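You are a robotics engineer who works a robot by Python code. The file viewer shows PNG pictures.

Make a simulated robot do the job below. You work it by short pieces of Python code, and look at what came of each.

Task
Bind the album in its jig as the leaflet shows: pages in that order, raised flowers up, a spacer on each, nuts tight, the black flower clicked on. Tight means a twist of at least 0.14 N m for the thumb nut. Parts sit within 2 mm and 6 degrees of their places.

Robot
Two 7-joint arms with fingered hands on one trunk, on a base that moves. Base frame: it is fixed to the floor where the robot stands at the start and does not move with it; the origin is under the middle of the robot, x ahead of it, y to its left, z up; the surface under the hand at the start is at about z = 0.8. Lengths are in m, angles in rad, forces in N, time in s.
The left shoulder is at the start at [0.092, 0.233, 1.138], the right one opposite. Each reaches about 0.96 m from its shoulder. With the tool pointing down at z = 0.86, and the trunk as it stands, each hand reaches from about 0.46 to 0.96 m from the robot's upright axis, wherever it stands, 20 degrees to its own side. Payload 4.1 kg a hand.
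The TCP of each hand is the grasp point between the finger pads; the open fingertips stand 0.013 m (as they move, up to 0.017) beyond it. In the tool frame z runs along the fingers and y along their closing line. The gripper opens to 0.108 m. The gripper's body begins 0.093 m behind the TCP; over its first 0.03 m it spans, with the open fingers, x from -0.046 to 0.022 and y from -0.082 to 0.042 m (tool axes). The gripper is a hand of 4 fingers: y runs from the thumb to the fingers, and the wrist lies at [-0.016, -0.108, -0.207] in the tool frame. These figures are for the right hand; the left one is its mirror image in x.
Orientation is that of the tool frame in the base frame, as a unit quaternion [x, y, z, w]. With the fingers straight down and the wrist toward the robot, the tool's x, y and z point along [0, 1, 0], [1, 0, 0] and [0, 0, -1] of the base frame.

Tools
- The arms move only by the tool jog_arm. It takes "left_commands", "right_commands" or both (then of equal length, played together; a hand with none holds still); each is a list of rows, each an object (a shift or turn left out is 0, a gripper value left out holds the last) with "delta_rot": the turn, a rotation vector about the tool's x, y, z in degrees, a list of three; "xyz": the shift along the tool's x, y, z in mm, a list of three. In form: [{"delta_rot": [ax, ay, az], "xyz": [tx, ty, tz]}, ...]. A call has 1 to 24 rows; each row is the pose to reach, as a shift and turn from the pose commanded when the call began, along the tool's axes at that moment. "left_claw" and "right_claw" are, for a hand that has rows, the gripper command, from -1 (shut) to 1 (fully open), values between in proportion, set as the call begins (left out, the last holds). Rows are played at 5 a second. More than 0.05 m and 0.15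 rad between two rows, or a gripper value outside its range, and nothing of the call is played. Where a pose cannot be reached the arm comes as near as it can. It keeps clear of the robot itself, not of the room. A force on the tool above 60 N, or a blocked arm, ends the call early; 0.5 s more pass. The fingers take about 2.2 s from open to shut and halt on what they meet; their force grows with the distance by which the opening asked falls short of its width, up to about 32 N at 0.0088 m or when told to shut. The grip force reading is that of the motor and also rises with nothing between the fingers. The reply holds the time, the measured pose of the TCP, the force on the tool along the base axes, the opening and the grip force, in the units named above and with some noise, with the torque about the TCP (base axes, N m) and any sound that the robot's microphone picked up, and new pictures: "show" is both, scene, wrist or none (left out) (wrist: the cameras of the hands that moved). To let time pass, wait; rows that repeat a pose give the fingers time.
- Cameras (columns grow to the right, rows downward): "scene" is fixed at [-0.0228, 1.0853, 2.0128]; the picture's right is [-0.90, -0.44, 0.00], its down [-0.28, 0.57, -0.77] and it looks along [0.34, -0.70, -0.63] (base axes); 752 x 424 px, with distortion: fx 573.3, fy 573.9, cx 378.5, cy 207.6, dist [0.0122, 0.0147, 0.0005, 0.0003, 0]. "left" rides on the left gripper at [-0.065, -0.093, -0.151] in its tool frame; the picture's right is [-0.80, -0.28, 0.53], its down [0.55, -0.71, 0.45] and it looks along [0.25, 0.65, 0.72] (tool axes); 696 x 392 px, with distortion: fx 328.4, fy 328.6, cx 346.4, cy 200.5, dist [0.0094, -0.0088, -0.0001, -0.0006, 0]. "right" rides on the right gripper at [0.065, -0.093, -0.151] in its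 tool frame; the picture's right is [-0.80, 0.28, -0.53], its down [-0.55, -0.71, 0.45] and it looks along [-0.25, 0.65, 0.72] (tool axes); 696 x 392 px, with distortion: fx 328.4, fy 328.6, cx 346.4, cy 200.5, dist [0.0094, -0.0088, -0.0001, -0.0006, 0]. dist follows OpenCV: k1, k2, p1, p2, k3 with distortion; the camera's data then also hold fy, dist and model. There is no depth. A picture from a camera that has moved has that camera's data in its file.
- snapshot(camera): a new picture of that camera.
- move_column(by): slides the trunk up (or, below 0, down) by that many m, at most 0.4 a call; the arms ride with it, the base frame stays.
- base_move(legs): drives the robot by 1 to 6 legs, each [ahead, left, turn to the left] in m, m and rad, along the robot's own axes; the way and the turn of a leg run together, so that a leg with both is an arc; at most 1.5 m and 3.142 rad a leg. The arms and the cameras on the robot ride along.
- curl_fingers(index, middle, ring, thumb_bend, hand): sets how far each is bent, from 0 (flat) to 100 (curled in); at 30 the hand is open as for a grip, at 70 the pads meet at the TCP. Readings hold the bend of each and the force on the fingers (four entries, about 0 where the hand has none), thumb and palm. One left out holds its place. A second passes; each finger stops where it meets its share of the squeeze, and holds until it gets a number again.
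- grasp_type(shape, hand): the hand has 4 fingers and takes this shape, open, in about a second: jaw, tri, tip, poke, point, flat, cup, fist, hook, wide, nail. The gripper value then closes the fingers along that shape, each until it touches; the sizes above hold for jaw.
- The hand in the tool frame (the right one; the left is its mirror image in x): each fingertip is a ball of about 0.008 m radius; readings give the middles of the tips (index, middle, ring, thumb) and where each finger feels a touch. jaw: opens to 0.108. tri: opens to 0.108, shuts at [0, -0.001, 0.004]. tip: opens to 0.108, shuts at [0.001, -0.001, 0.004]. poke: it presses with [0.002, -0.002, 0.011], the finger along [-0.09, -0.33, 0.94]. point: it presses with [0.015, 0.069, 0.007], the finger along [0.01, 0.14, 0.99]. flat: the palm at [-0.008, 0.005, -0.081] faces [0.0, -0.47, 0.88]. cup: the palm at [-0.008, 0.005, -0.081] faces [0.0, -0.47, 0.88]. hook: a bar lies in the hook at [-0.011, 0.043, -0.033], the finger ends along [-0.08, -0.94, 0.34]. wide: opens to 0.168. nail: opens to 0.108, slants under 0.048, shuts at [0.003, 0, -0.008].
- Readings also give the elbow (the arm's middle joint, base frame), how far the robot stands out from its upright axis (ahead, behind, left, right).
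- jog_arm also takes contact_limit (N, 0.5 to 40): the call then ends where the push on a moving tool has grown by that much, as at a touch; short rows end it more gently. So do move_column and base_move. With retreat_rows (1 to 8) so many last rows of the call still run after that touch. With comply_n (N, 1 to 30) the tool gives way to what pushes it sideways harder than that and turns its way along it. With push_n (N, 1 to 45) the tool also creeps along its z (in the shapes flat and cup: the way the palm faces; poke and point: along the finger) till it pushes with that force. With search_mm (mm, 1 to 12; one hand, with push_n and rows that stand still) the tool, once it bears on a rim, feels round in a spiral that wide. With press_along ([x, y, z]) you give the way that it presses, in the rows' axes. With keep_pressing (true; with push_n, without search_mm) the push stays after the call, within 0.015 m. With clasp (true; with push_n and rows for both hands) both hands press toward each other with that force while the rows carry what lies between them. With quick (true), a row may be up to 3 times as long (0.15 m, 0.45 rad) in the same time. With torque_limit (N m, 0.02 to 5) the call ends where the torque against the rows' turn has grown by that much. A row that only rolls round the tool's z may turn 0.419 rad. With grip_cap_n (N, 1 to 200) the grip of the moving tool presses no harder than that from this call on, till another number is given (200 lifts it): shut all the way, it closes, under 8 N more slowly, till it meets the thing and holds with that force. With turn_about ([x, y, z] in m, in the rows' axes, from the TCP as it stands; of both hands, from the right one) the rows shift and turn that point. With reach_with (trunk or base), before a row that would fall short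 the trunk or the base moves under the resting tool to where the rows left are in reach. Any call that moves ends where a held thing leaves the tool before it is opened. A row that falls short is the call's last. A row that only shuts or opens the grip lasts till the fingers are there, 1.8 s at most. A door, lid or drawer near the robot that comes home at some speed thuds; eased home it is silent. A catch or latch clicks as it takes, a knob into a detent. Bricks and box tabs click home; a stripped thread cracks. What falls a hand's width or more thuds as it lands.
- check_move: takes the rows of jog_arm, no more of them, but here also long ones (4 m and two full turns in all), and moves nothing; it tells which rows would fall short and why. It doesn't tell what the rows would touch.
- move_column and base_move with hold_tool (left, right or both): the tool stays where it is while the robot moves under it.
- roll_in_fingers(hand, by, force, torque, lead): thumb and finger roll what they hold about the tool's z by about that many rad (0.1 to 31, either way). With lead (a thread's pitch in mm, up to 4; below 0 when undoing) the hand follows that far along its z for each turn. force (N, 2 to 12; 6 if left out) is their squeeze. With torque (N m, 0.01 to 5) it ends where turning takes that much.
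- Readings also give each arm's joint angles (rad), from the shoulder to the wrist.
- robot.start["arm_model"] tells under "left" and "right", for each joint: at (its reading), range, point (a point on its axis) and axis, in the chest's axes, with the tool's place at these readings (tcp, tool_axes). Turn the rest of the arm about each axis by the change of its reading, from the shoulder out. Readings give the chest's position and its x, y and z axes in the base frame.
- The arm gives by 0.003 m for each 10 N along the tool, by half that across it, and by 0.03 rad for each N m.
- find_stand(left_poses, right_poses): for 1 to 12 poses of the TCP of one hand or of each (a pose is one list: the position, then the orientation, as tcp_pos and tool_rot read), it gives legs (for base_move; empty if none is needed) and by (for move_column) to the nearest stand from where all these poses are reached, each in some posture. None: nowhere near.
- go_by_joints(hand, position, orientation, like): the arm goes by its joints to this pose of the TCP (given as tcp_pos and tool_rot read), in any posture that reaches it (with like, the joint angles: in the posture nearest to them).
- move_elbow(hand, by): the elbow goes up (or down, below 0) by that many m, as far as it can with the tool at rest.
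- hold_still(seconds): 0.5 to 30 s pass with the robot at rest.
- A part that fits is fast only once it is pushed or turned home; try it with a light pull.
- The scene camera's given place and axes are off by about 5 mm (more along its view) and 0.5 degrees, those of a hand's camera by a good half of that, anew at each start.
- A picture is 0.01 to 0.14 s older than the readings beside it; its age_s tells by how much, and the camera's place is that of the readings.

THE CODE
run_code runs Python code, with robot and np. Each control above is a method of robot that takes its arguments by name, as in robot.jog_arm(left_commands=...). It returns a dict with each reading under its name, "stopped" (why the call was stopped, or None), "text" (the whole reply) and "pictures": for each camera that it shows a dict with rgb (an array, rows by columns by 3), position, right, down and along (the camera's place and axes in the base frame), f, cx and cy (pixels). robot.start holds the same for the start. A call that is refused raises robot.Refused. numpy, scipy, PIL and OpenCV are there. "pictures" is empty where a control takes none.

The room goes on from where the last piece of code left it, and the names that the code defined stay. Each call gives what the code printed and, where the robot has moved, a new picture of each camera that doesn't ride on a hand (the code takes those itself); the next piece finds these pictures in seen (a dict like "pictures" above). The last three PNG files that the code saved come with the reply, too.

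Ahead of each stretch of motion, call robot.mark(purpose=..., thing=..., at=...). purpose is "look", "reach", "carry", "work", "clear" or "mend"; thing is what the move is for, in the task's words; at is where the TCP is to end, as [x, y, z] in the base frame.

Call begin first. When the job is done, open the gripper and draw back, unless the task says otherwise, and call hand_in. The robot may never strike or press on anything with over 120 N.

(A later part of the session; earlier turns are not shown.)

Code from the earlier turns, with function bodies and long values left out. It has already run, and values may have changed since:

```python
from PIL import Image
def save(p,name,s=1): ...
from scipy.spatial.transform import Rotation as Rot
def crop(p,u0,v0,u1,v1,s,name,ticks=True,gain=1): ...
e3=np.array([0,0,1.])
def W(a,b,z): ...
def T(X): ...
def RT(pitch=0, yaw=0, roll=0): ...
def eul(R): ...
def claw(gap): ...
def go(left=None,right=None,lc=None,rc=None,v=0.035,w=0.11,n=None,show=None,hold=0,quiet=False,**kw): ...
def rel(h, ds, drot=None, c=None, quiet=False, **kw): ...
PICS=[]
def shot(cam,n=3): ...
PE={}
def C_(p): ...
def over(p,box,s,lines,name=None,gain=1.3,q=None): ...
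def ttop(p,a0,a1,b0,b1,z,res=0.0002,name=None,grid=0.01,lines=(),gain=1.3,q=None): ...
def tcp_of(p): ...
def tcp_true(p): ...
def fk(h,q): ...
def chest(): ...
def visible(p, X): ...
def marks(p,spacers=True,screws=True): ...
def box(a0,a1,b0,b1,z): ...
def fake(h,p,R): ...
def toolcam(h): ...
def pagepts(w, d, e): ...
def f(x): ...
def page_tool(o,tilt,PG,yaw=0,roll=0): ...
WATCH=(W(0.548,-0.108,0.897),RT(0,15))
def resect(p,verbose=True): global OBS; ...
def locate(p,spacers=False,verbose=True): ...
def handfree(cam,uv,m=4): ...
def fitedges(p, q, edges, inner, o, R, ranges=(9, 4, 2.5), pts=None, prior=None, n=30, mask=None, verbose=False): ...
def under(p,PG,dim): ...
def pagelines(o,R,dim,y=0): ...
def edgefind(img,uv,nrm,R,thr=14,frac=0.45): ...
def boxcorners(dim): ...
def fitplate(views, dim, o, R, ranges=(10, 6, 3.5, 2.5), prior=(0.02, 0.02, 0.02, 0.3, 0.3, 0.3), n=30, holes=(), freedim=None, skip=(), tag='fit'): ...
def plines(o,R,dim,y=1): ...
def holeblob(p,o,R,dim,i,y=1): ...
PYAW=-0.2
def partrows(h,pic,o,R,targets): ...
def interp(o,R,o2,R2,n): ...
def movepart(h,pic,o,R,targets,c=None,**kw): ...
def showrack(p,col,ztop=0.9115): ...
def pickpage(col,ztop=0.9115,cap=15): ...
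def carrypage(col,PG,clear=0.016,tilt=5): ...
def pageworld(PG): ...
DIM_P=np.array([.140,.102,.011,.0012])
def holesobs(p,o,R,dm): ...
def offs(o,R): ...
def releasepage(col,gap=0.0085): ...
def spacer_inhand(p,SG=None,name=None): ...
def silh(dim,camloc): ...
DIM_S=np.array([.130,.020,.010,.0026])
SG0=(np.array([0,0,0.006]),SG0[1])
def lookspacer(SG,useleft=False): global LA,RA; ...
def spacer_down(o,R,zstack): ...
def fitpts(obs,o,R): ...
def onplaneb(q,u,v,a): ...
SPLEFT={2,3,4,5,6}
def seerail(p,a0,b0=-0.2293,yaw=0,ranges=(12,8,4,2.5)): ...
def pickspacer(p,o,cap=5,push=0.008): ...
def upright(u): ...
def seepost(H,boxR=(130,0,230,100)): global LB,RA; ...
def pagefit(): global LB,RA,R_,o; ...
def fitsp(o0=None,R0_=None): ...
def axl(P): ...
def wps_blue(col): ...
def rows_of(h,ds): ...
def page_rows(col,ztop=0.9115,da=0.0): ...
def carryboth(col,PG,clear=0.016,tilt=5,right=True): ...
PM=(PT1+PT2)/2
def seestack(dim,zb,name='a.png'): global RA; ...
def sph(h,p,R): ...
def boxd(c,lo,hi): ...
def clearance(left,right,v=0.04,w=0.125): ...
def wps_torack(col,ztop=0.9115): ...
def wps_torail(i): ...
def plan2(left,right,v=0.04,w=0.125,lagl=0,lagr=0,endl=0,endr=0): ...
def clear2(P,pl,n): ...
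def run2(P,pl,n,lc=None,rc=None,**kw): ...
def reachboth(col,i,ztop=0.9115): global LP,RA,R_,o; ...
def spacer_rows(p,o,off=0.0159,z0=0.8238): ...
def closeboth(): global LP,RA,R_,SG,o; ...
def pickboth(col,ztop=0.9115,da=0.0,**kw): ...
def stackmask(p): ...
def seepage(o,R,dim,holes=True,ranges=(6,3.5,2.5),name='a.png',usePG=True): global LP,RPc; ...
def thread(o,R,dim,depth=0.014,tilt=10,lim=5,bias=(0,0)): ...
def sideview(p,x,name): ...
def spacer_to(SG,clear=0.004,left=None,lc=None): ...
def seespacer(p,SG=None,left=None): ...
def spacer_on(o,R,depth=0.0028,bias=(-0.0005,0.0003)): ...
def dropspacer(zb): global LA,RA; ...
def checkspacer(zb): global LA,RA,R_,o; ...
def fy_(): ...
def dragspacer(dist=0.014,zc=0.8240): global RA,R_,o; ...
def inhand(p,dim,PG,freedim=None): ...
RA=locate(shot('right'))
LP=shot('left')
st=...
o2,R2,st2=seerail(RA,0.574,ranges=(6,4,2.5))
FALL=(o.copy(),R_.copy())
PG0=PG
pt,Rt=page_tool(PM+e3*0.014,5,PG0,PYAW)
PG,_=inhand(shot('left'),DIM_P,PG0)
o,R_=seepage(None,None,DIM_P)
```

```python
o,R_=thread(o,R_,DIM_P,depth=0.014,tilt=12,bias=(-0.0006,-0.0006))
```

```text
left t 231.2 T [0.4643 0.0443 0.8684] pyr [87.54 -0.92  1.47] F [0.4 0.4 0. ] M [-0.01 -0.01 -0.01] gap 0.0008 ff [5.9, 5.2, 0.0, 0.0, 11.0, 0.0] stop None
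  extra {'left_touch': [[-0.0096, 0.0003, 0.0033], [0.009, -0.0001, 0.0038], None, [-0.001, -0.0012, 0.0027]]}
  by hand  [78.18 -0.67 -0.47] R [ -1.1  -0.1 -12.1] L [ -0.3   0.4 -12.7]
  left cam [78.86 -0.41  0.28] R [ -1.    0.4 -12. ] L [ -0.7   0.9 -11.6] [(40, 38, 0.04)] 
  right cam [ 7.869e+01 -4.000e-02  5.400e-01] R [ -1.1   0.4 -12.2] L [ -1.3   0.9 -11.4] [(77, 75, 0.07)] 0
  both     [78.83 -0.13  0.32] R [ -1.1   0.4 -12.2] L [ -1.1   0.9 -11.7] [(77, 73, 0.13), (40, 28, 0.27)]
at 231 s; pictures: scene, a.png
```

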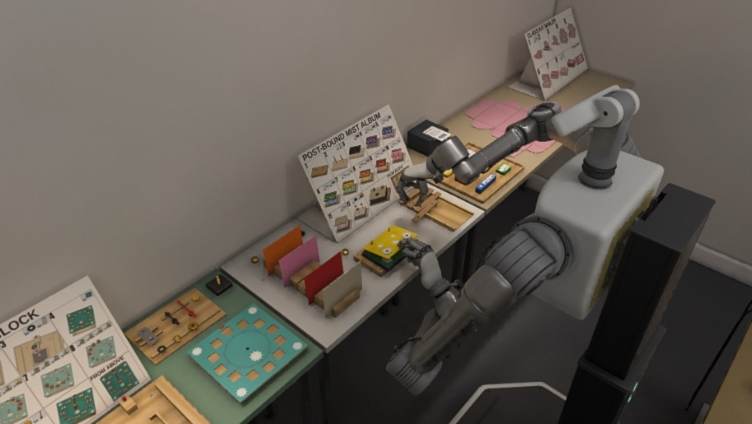

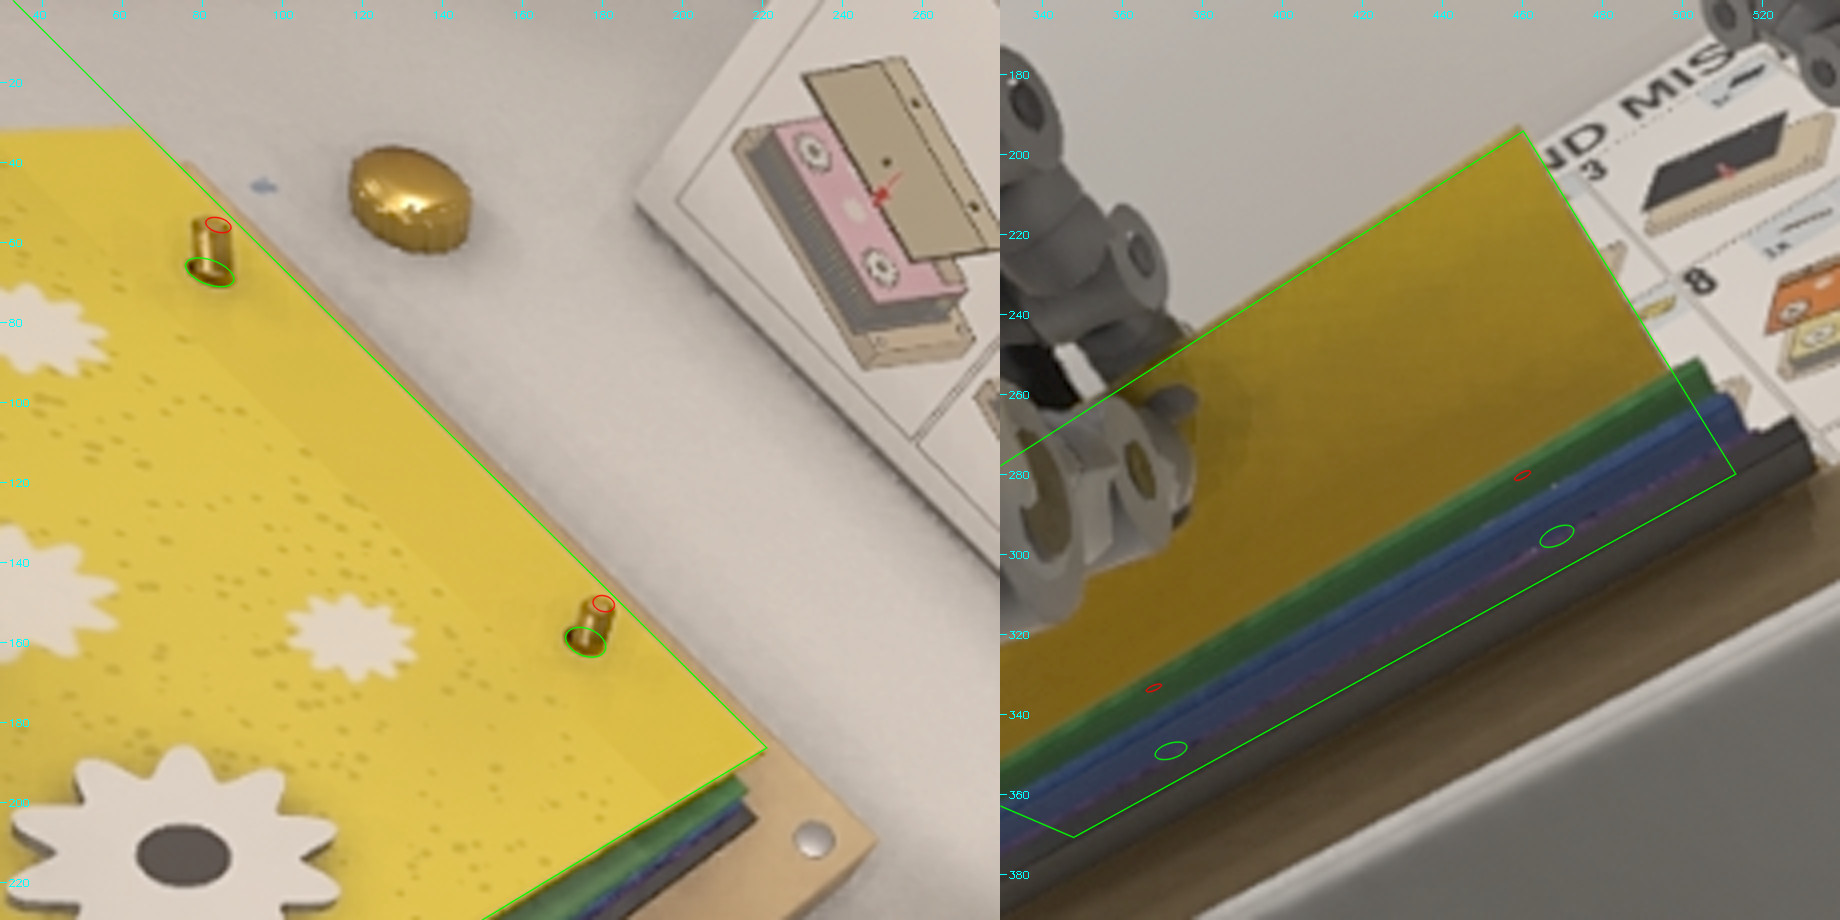

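```python
r=releasepage('yellow')
seestack(DIM_P,0.836)
o,R_,dm,st=fitplate([(RA,C_(RA),None)],DIM_S,*FALL,ranges=(4,2.5,2.5),prior=(.002,.002,.002,.02,.05,.05),n=60)
print(T(o).round(4),eul(R_),st)
over(RA,(280,200,520,392),4,plines(o,R_,DIM_S),'b.png')
```

```text
left t 234.2 T [0.4219 0.0527 0.8988] pyr [87.53 -0.78  1.5 ] F [-0.1 -0.8 -0.1] M [ 0.03  0.02 -0.05] gap 0.0083 ff [0.1, 0.0, 0.0, 0.0, 0.1, 0.0] stop None
lies [0.5481 0.0459 0.8361] [8.93e+01 8.00e-02 4.20e-01] [(78, 76, 0.05)]
[ 0.5497 -0.1826  0.8144] [88.87  4.84  1.46] [(149, 140, 0.12)]
at 234 s; pictures: scene, a.png, b.png
```

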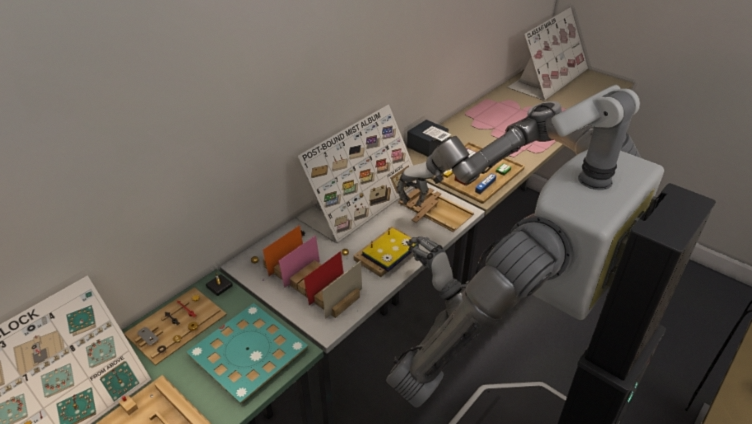

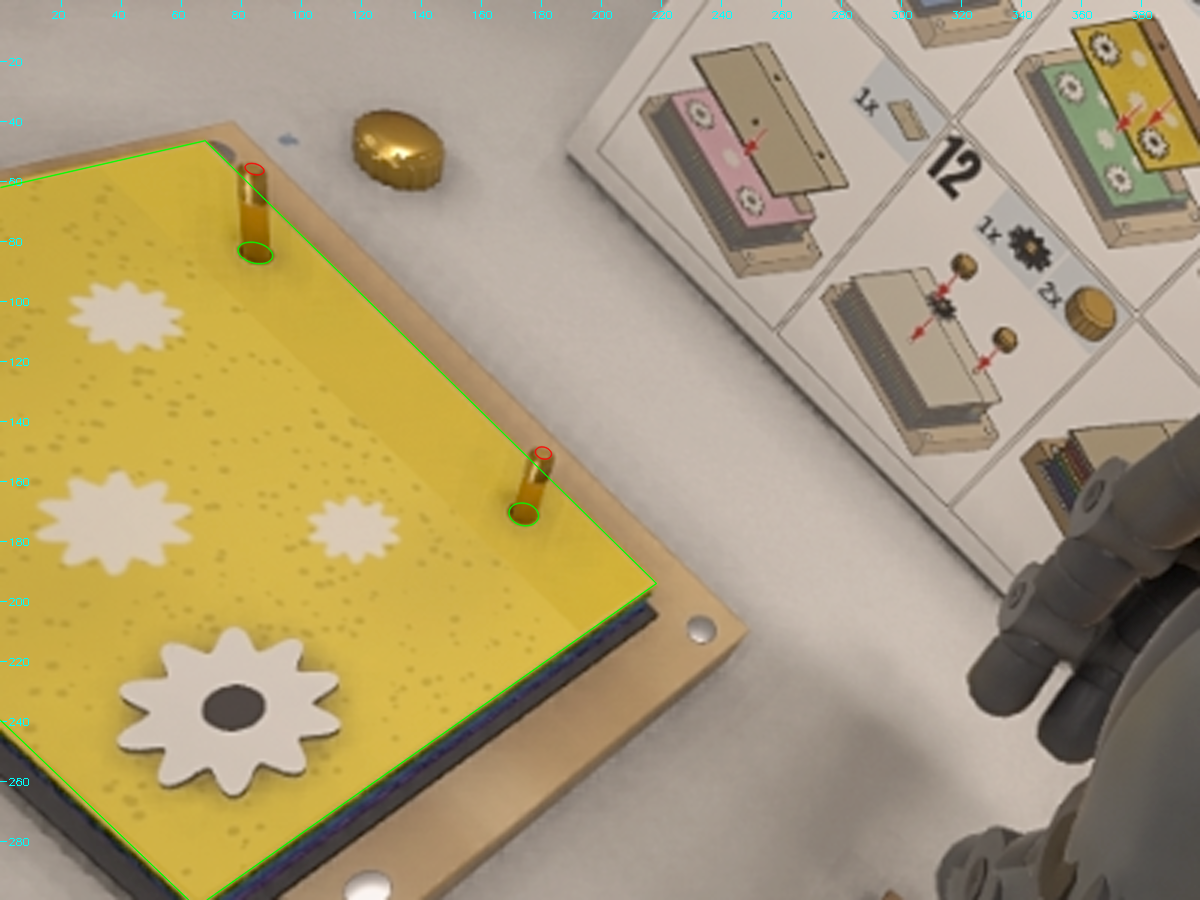

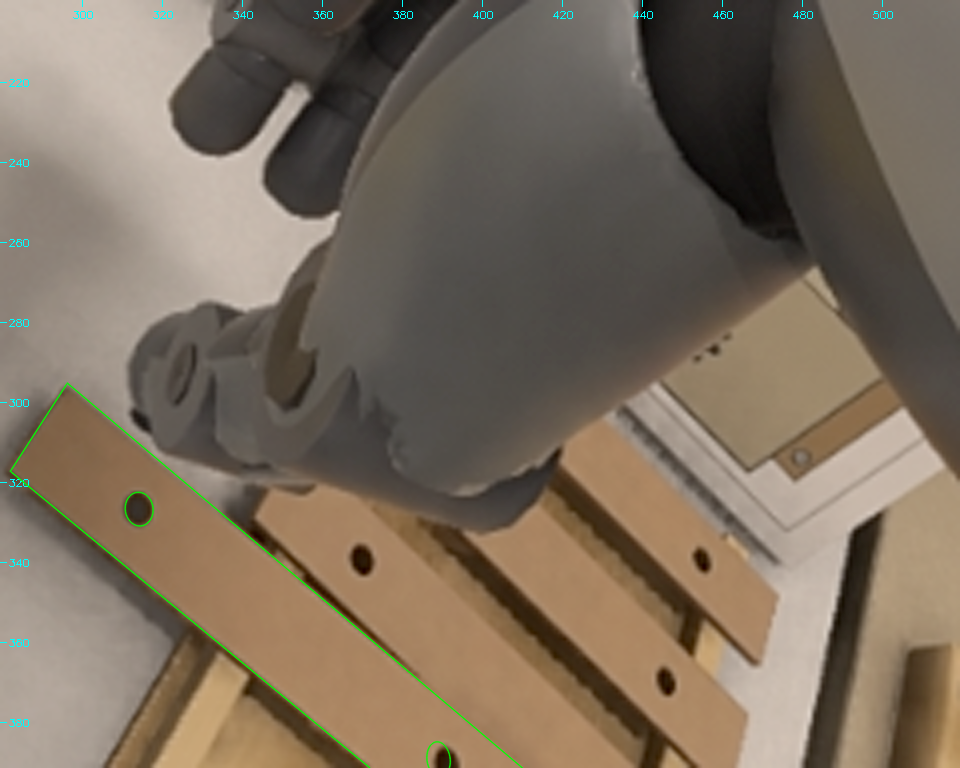

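```python
old=[p for p in PICS if p['cam']=='right' and abs(p['rd']['t']-226.1)<0.3 and p['id'] in PE][-1]
o,R_,dm,st=fitplate([(RA,C_(RA),None),(old,C_(old),None)],DIM_S,o,R_,ranges=(5,3,2.5,2.5),prior=(.003,.003,.003,.05,.05,.1),n=60)
print(T(o).round(4),eul(R_),st); FALL=(o.copy(),R_.copy())
for x in (0.04,0.045): print(T(o+R_@np.array([x,0.0013,0])).round(4))
o2,R2,dm,st=fitplate([(RA,C_(RA),None),(old,C_(old),None)],DIM_S,W(0.5735,-0.2293,0.8132),RT(90,0.3),ranges=(4,2.5,2.5),prior=(.003,.003,.003,.05,.05,.1),n=60,skip=[])
print(T(o2).round(4),eul(R2),st)
Image.fromarray(np.hstack([over(RA,(280,200,520,392),4,plines(o,R_,DIM_S)+plines(o2,R2,DIM_S)),over(old,(200,170,440,362),4,plines(o,R_,DIM_S)+plines(o2,R2,DIM_S))])).save('b.png')
```

```text
[ 0.5506 -0.184   0.8128] [90.43  3.44 -1.82] [(151, 132, 0.09), (121, 117, 0.1)]
[ 0.5482 -0.1441  0.8128]
[ 0.5479 -0.1391  0.8126]
[ 0.5728 -0.2286  0.8136] [89.21  0.51  0.3 ] [(79, 76, 0.08), (67, 64, 0.12)]
at 234 s; pictures: b.png
```

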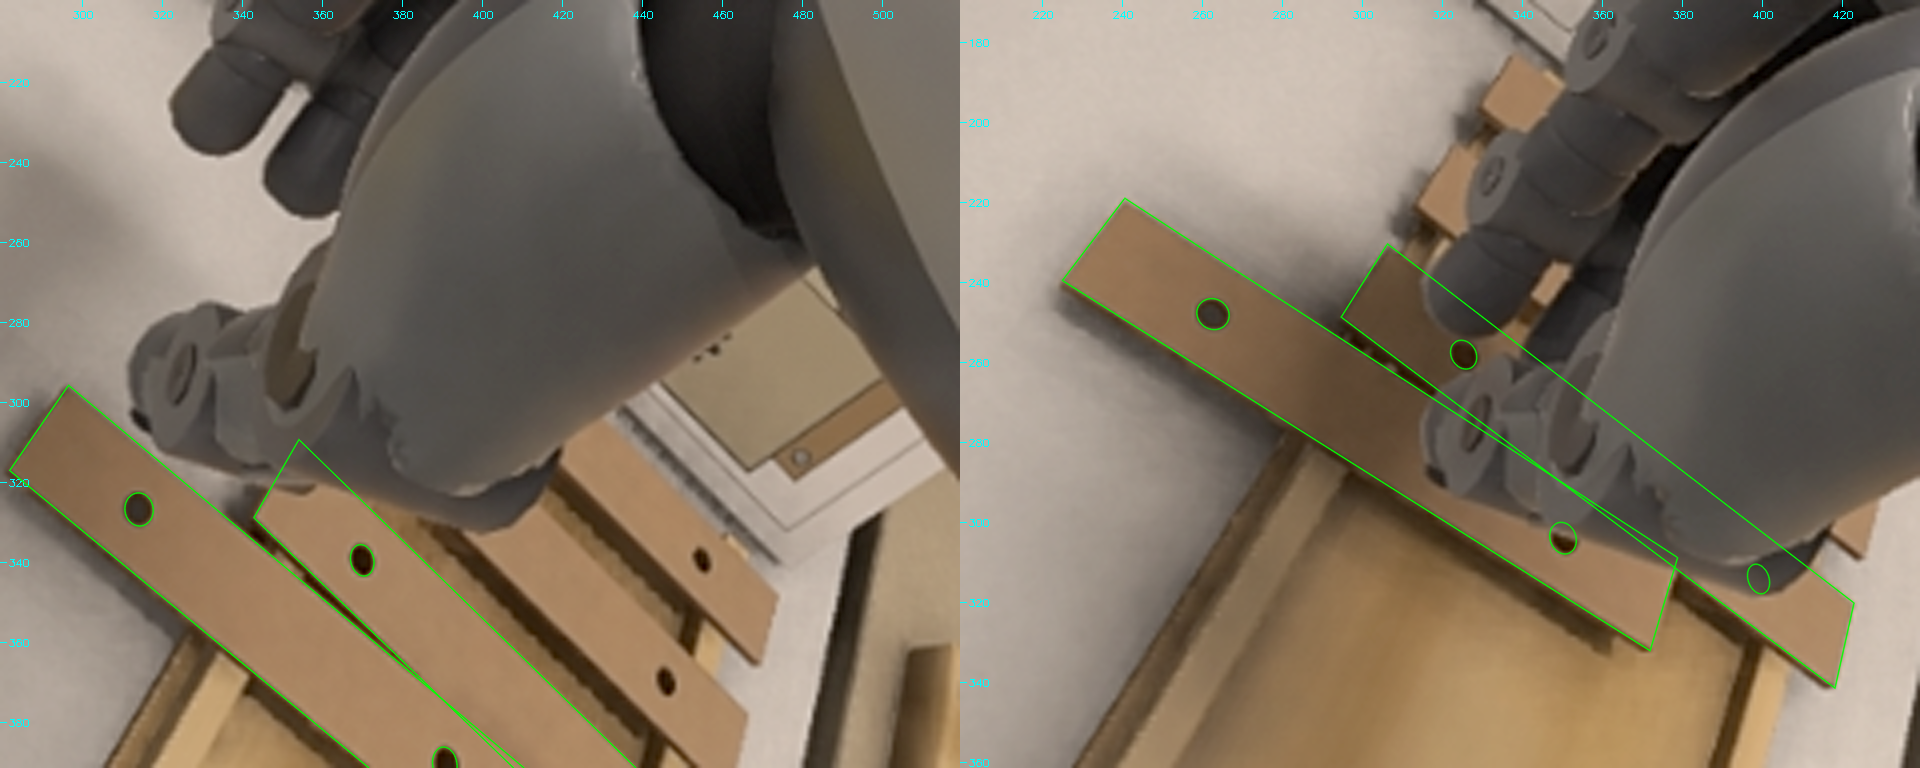

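```python
gp=o+R_@np.array([0.041,0.0013,0]); Rg=RT(2.3,3.4,-1.8)
robot.mark(purpose='mend',thing='fallen spacer',at=list(gp+e3*0.0036))
off=tcp_true(RA)[0]-tcp_of(RA)[0]
r=go(right=[(gp+W(0.001,0.006,0.045)-off,RT(2,7,-1)),(gp+W(0.001,0,0.021)-off,Rg)],rc=claw(0.027),v=0.025)
RB=RA; RA=locate(shot('right'))
o,R_,dm,st=fitplate([(RA,C_(RA),None),(RB,C_(RB),None),(old,C_(old),None)],DIM_S,o,R_,ranges=(4,2.5,2.5),prior=(.003,.003,.003,.05,.05,.1),n=60)
print(T(o).round(4),eul(R_),st,T(tcp_true(RA)[0]).round(4),eul(tcp_true(RA)[1]))
over(RA,(240,180,500,392),4,plines(o,R_,DIM_S),'b.png')
```

```text
right t 236.0 T [ 0.5493 -0.1387  0.832 ] pyr [ 2.15  3.79 -1.61] F [ 0.5 -0.3  0.9] M [-0.02  0.06  0.  ] gap 0.0255 ff [0.0, 0.1, 0.0, 0.0, 0.1, 0.1] stop None
resect right 13 rms 0.17 [ 1.1 -1.3  2.5] [-0.02  0.01 -0.04]
[ 0.5509 -0.1839  0.8124] [91.02  2.75 -3.58] [(115, 100, 0.14), (151, 99, 0.22), (120, 117, 0.07)] [ 0.5505 -0.1399  0.8345] [ 2.16  3.78 -1.58]
at 236 s; pictures: scene, b.png
```

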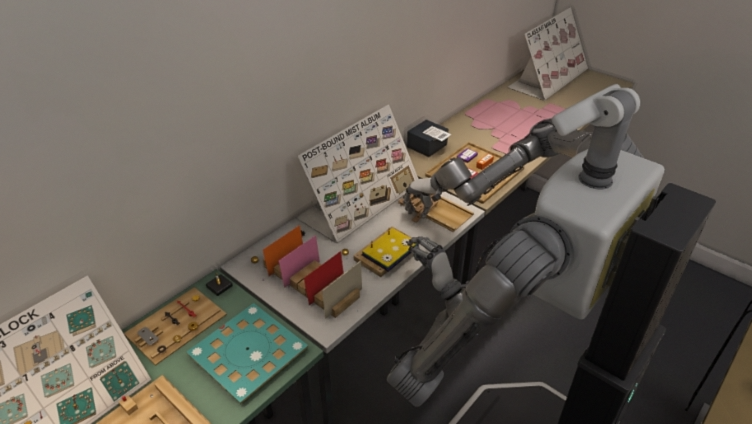

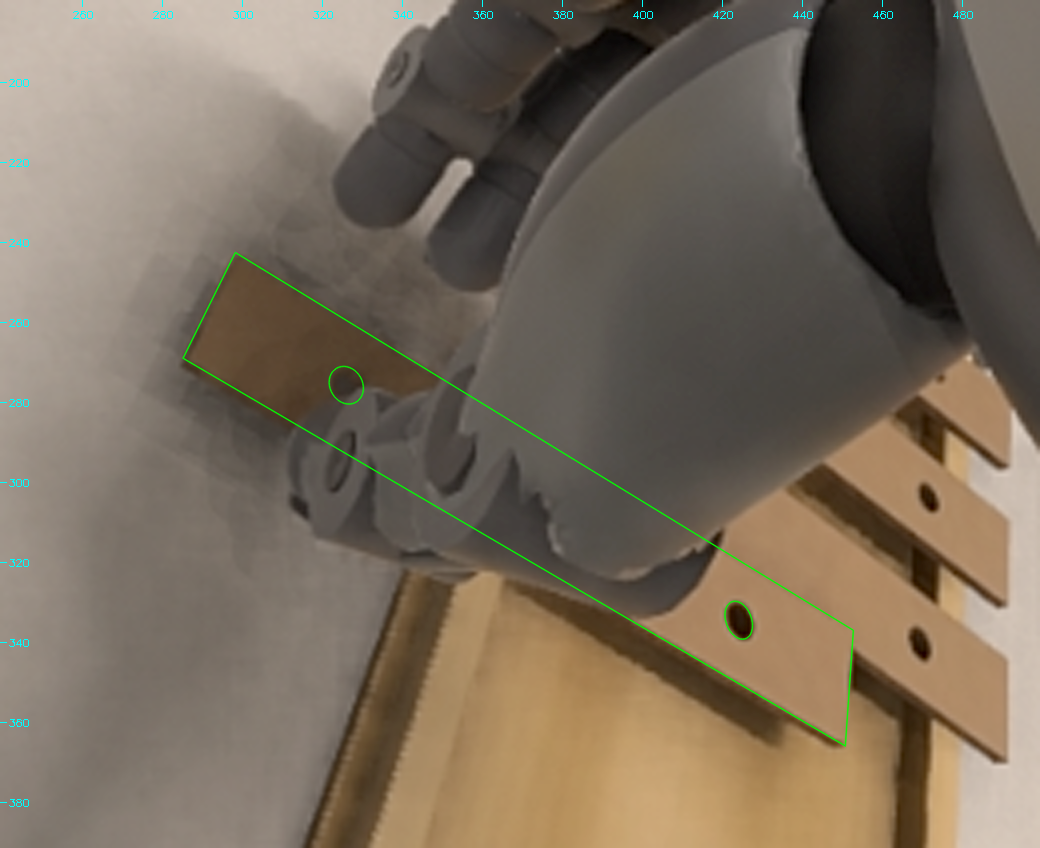

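```python
SPLEFT.discard(4); print(SPLEFT)
zz=[]
for k in range(3):
    RA=locate(shot('right'),True); zz.append(T(tcp_true(RA)[0])); 
    oo,RR,dm,st=fitplate([(RA,C_(RA),None)],DIM_S,o,R_,ranges=(3,2.5),prior=(.003,.003,.003,.01,.05,.1),n=60)
    tp,tR=tcp_true(RA); print(zz[-1].round(4),T(oo).round(4),eul(RR),st,(tR.T@(oo+RR@np.array([0.041,0.0013,0])-tp)*1000).round(1))
```

```text
{5, 6}
resect right 13 rms 0.17 [ 1.1 -1.3  2.5] [-0.02  0.01 -0.04]
[ 0.5505 -0.1399  0.8345] [ 0.5507 -0.1837  0.8129] [91.17  2.87 -3.33] [(117, 99, 0.1)] [-2.  -2.9 22.6]
resect right 13 rms 0.17 [ 1.1 -1.3  2.5] [-0.02  0.01 -0.04]
[ 0.5505 -0.1399  0.8345] [ 0.5507 -0.1837  0.8129] [91.16  2.9  -3.3 ] [(117, 97, 0.11)] [-2.  -2.9 22.6]
resect right 13 rms 0.17 [ 1.1 -1.3  2.5] [-0.02  0.01 -0.04]
[ 0.5505 -0.1399  0.8345] [ 0.5506 -0.1836  0.8131] [91.22  2.96 -3.24] [(117, 98, 0.1)] [-2.  -3.  22.4]
at 236 s; pictures: none, as the robot has not moved
```

```python
d=np.array([-0.001,-0.0022,-0.0183])
r=rel('right',[d*[0.8,0.8,0.4],d*[1,1,0.8],d],drot=[(-0.2,0,-0.2),(-0.4,0,-0.5),(-0.4,0,-0.5)])
if max(r['right_finger forces'])<4:
    r=rel('right',[(0,0,0)]*4,c=-1); print(r['right_fingertips'])
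    r=rel('right',[(-0.001,0,0.003),(-0.002,0,0.006)]); print(r['right_fingertips'])
RA=locate(shot('right'),True); tp,tR=tcp_true(RA)
SG=(np.array([-0.042,-0.001,0.005]),SG0[1])
o,R_,dm,st=fitplate([(RA,C_(RA),None)],DIM_S,tp+tR@SG[0],tR@SG[1],ranges=(8,5,3,2.5),prior=(.005,.001,.005,.05,.1,.05),n=60)
SG=(tR.T@(o-tp),tR.T@R_); print(T(tp).round(4),T(o).round(4),eul(R_),st,(SG[0]*1000).round(1),np.degrees(Rot.from_matrix(SG0[1].T@SG[1]).as_rotvec()).round(2))
over(RA,(240,180,500,392),4,plines(o,R_,DIM_S),'b.png')
```

```text
right t 237.0 T [ 0.5494 -0.1428  0.8142] pyr [ 2.42  3.26 -2.04] F [-0.8 -0.2 -1. ] M [ 0.06  0.01 -0.01] gap 0.0255 ff [0.1, 0.0, 0.0, 0.0, 0.1, 0.0] stop None
right t 238.7 T [ 0.5495 -0.1428  0.8142] pyr [ 2.42  3.25 -2.03] F [ 0.   0.  -0.1] M [ 0.   -0.01  0.01] gap 0.0 ff [0.1, 0.8, 0.1, 0.0, 0.1, 0.1] stop None
  extra {'right_touch': [None, [-0.0077, -0.0008, 0.0004], None, None]}
[[0.0092, 0.0042, 0.0048], [-0.01, 0.0029, 0.0031], [-0.0277, -0.007, -0.0657], [0.0016, -0.0068, 0.0019]]
right t 239.5 T [ 0.5475 -0.1427  0.8201] pyr [ 2.46  3.23 -2.  ] F [-0.2  0.  -0.2] M [-0.04  0.02  0.  ] gap 0.0 ff [0.0, 0.1, 0.1, 0.1, 0.1, 0.0] stop None
[[0.0092, 0.0042, 0.0048], [-0.01, 0.0029, 0.0031], [-0.0266, -0.0063, -0.0665], [0.001, -0.0071, 0.0029]]
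resect right 11 rms 0.09 [ 0.1 -0.3  1.8] [-0.02  0.03 -0.03]
[ 0.5476 -0.1429  0.8219] [ 0.5512 -0.1865  0.8182] [86.59 -3.39 -5.14] [(87, 71, 0.16)] [-43.6   0.9   5.1] [ 6.29 -6.64 -3.13]
at 240 s; pictures: scene, b.png
```

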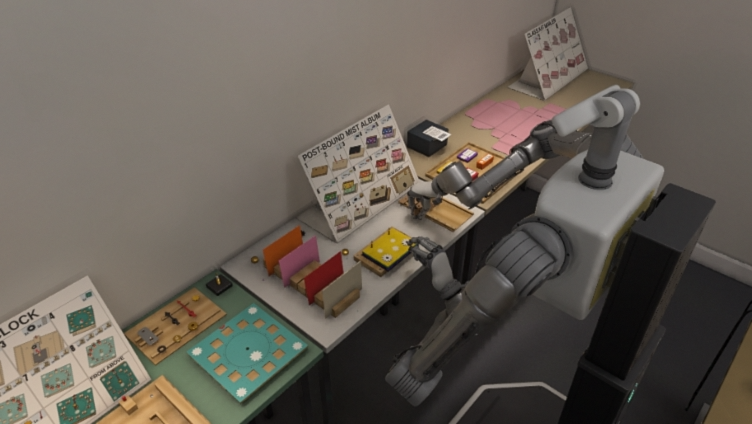

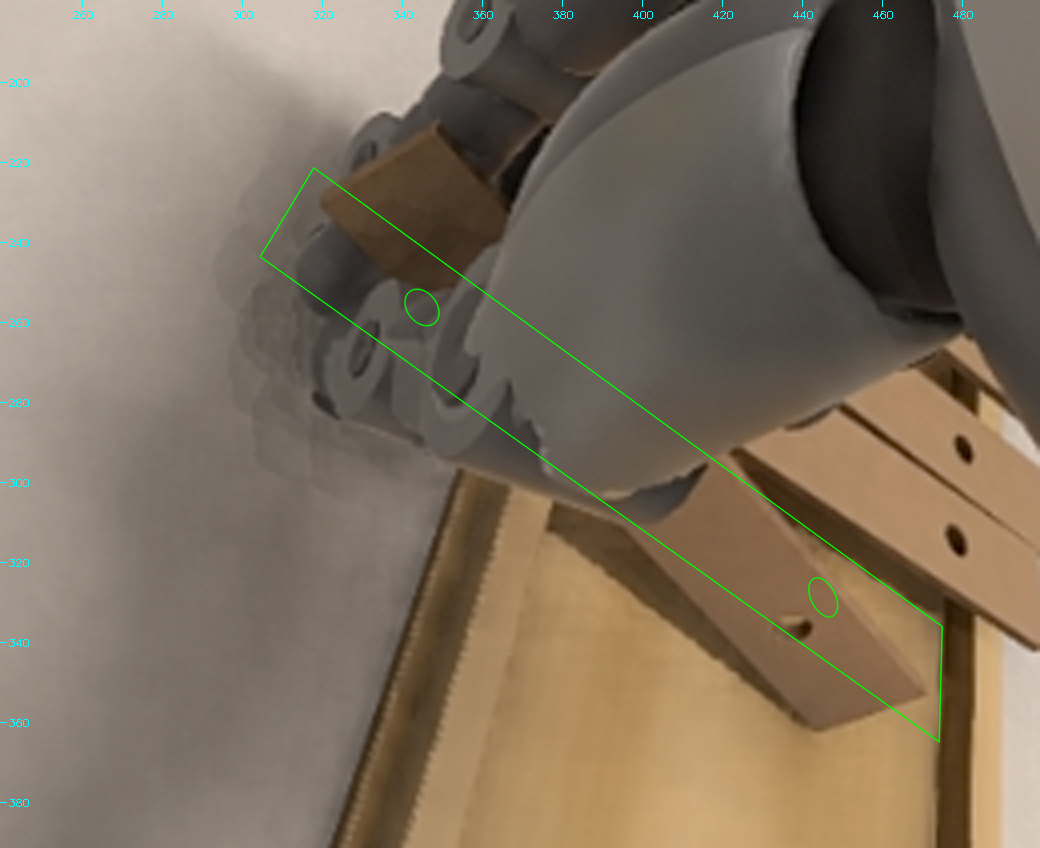

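```python
save(RA,'a.png',2); S=shot('scene',6); crop(S,390,175,480,240,12,'b.png',gain=1.3); crop(RA,300,190,520,392,5,'c.png',gain=1.5)
```

```text
at 240 s; pictures: a.png, b.png, c.png
```

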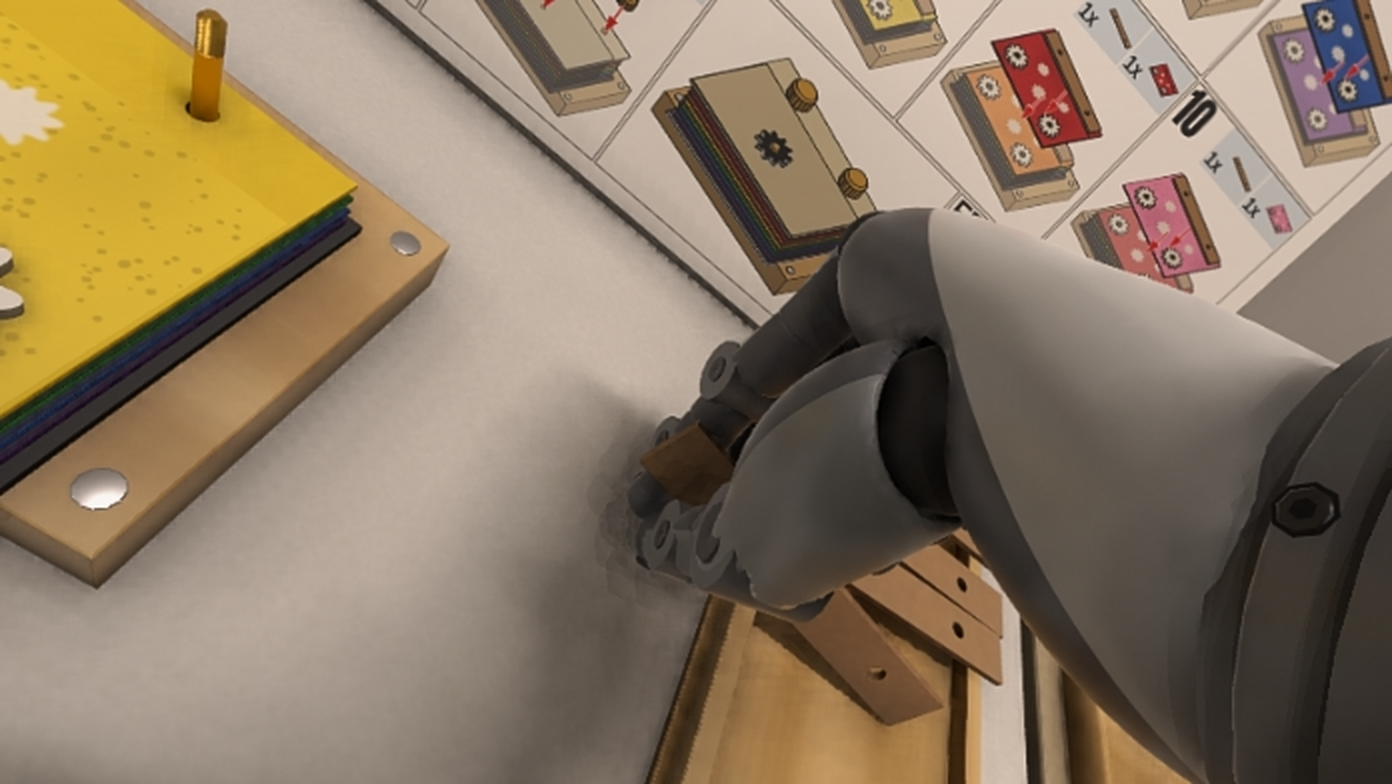

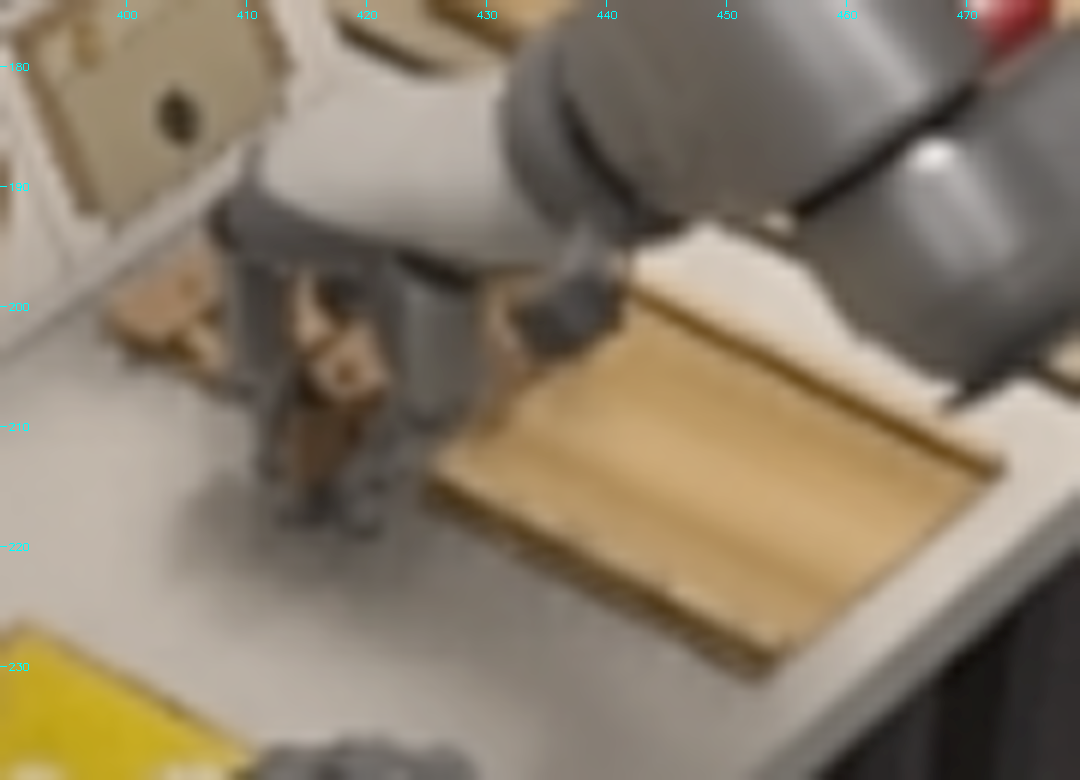

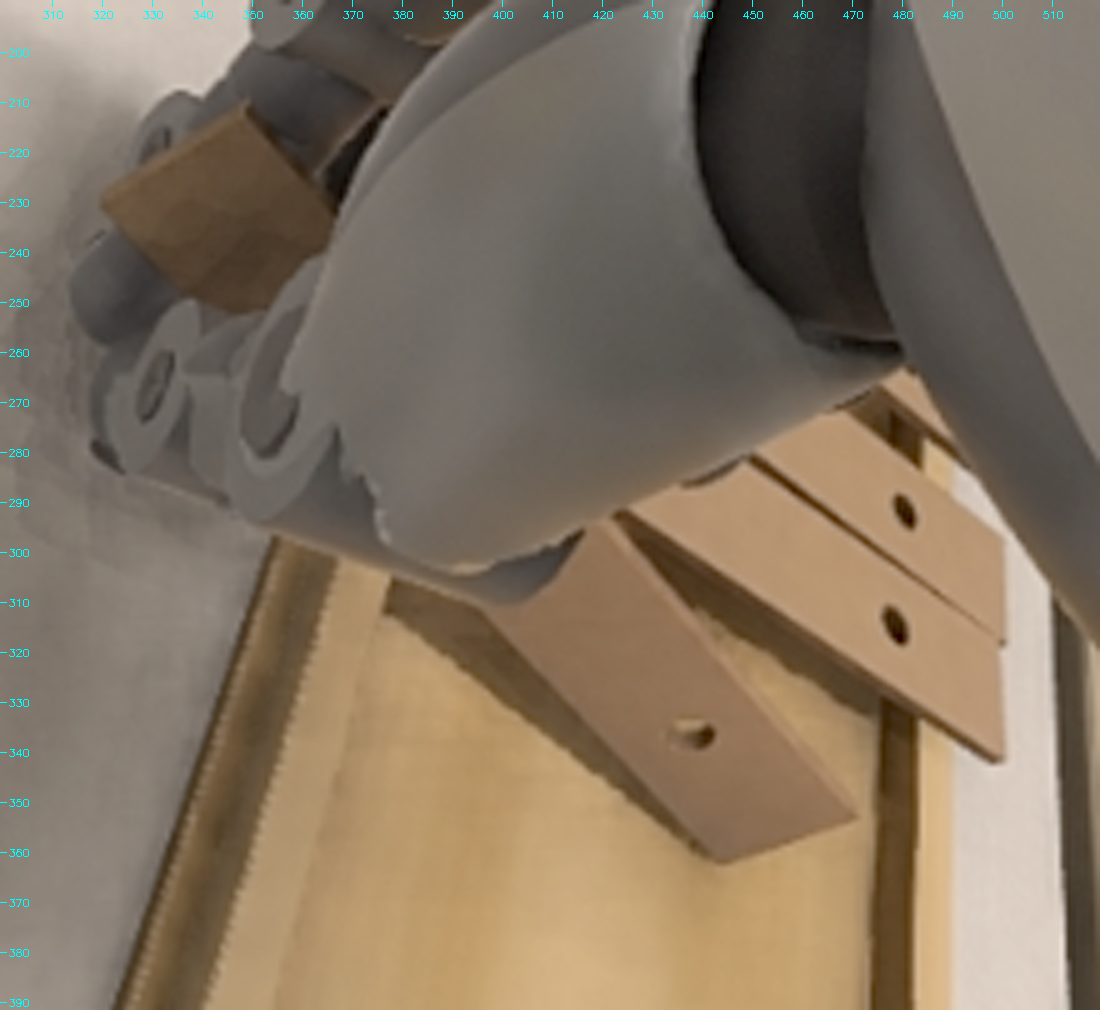

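```python
q=C_(RA)
best=None
for pit in (120,135,150):
    oo,RR=fitpts([(q,(0.065,0.0026,-0.01),320,230),(q,(0.065,0.0026,0.01),349,210.5),(q,(-0.065,0.0026,-0.01),444,362),(q,(-0.065,0.0026,0.01),471,353),(q,(-0.04,0.0026,0),437.7,336.3)],W(0.548,-0.184,0.82),RT(pit,0,8))
    print(T(oo).round(4),eul(RR)); print([T(oo+RR@np.array(x)).round(4) for x in((0.065,0,-0.01),(0.065,0,0.01),(-0.065,0,-0.01),(-0.065,0,0.01))])
ttop(RA,0.52,0.66,-0.31,-0.16,0.8158,0.0002,'b.png')
```

```text
res [-0.2 -0.6  0.2  0.7 -0.3  0.7  0.3 -0.3 -0.  -0.5]
[ 0.5489 -0.1859  0.8273] [161.09  -2.78  12.23]
[array([ 0.5489, -0.1203,  0.8318]), array([ 0.5552, -0.1246,  0.8503]), array([ 0.5427, -0.2472,  0.8043]), array([ 0.549 , -0.2515,  0.8228])]
res [-0.2 -0.6  0.2  0.7 -0.3  0.7  0.3 -0.3 -0.  -0.5]
[ 0.5489 -0.1859  0.8273] [161.09  -2.78  12.23]
[array([ 0.5489, -0.1203,  0.8318]), array([ 0.5552, -0.1246,  0.8503]), array([ 0.5427, -0.2472,  0.8043]), array([ 0.549 , -0.2515,  0.8228])]
res [-0.2 -0.6  0.2  0.7 -0.3  0.7  0.3 -0.3 -0.  -0.5]
[ 0.5489 -0.1859  0.8273] [161.09  -2.78  12.23]
[array([ 0.5489, -0.1203,  0.8318]), array([ 0.5552, -0.1246,  0.8503]), array([ 0.5427, -0.2472,  0.8043]), array([ 0.549 , -0.2515,  0.8228])]
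at 240 s; pictures: b.png
```

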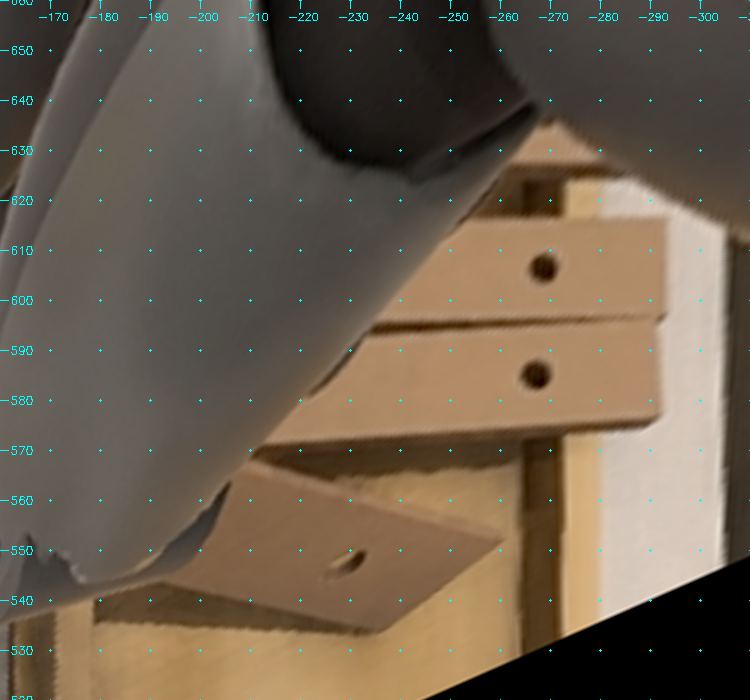

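```python
SPLEFT.discard(5)
robot.mark(purpose='mend',thing='fallen spacer',at=list(W(0.527,-0.109,0.820)))
r=rel('right',[(-0.003,0.005,0),(-0.009,0.015,0),(-0.016,0.026,-0.0005),(-0.020,0.033,-0.001)],drot=[(0,0,0.5),(0,0,1.5),(0,0,2.5),(0,0,3)])
RA=locate(shot('right'),True); print(T(tcp_true(RA)[0]).round(4)); crop(RA,290,190,520,392,5,'c.png',gain=1.5)
```

```text
right t 240.8 T [ 0.5273 -0.1088  0.8207] pyr [ 2.42  5.96 -2.03] F [-0.1 -0.1  0.4] M [-0.04 -0.02  0.  ] gap 0.0 ff [0.0, 0.1, 0.0, 0.0, 0.1, 0.1] stop None
resect right 15 rms 0.1 [ 1.2 -1.   1.1] [-0.03  0.08 -0.08]
[ 0.5285 -0.1095  0.8216]
at 241 s; pictures: scene, c.png
```

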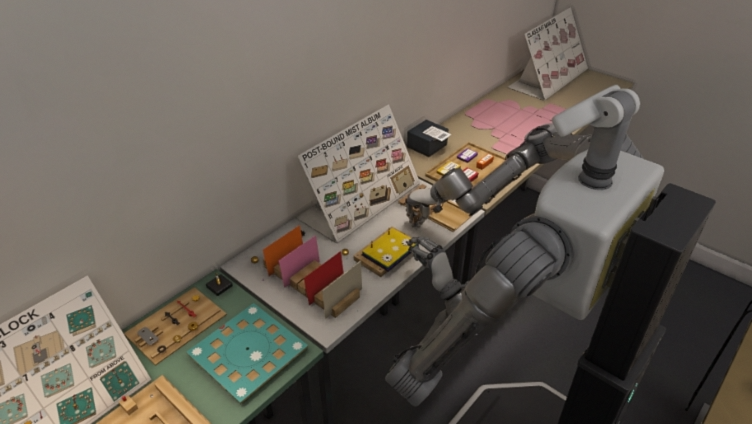

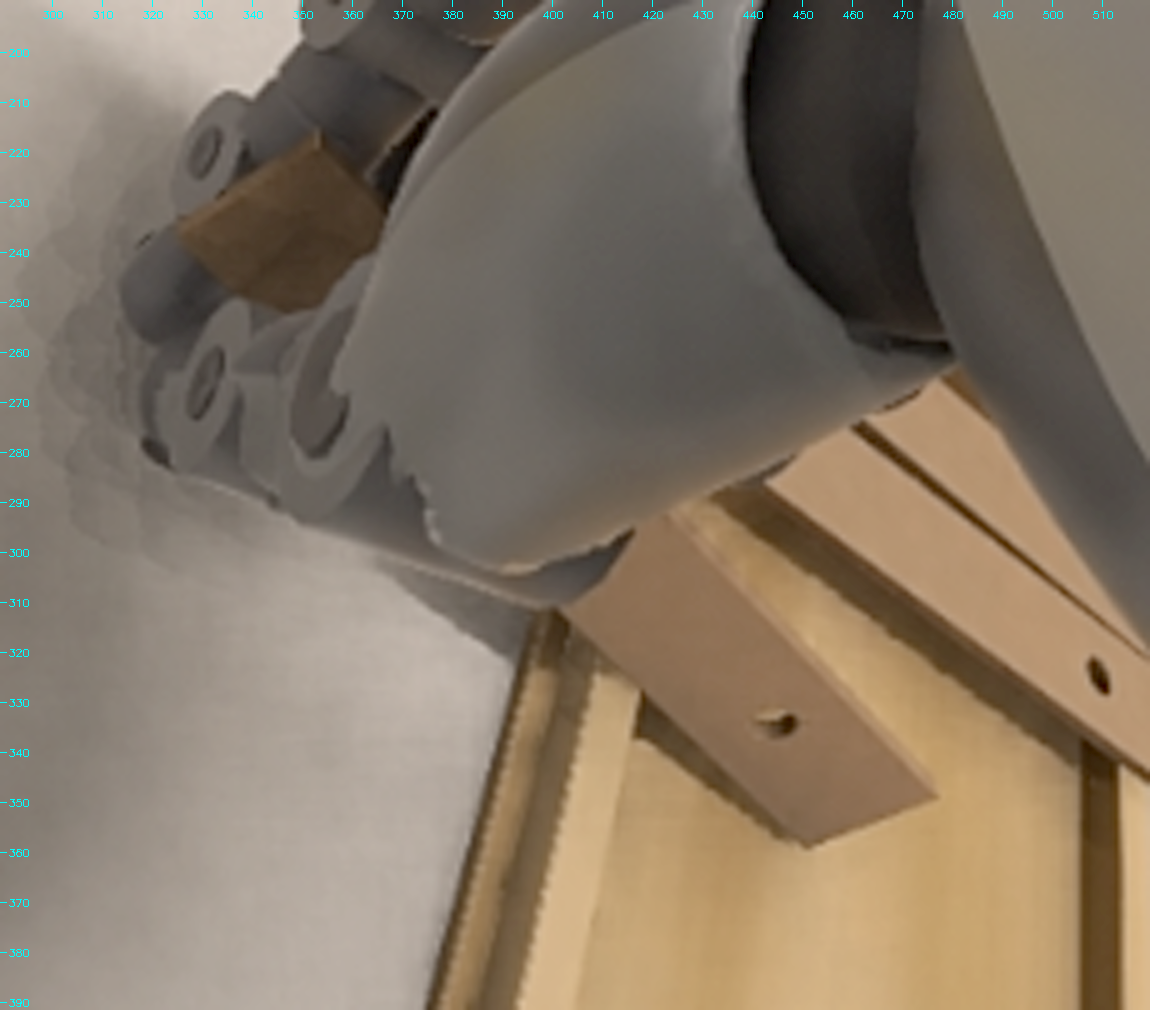

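```python
r=rel('right',[(0,0.003,-0.001),(0,0.005,-0.0025)],quiet=True)
r=rel('right',[(0.001,0,0),(0.003,0,0),(0.005,0,0),(0.006,0,0)],c=claw(0.034))
RA=locate(shot('right'),True); print(T(tcp_true(RA)[0]).round(4)); crop(RA,270,190,500,392,5,'c.png',gain=1.5)
```

```text
right t 243.1 T [ 0.5327 -0.105   0.8173] pyr [ 2.35  5.96 -1.95] F [0.6 1.1 0.6] M [-0.02  0.03 -0.02] gap 0.0333 ff [0.1, 0.0, 0.0, 0.0, 0.0, 0.1] stop None
resect right 14 rms 0.1 [ 0.7 -0.1  0.5] [-0.03  0.05 -0.06]
[ 0.5335 -0.1048  0.8177]
at 243 s; pictures: scene, c.png
```

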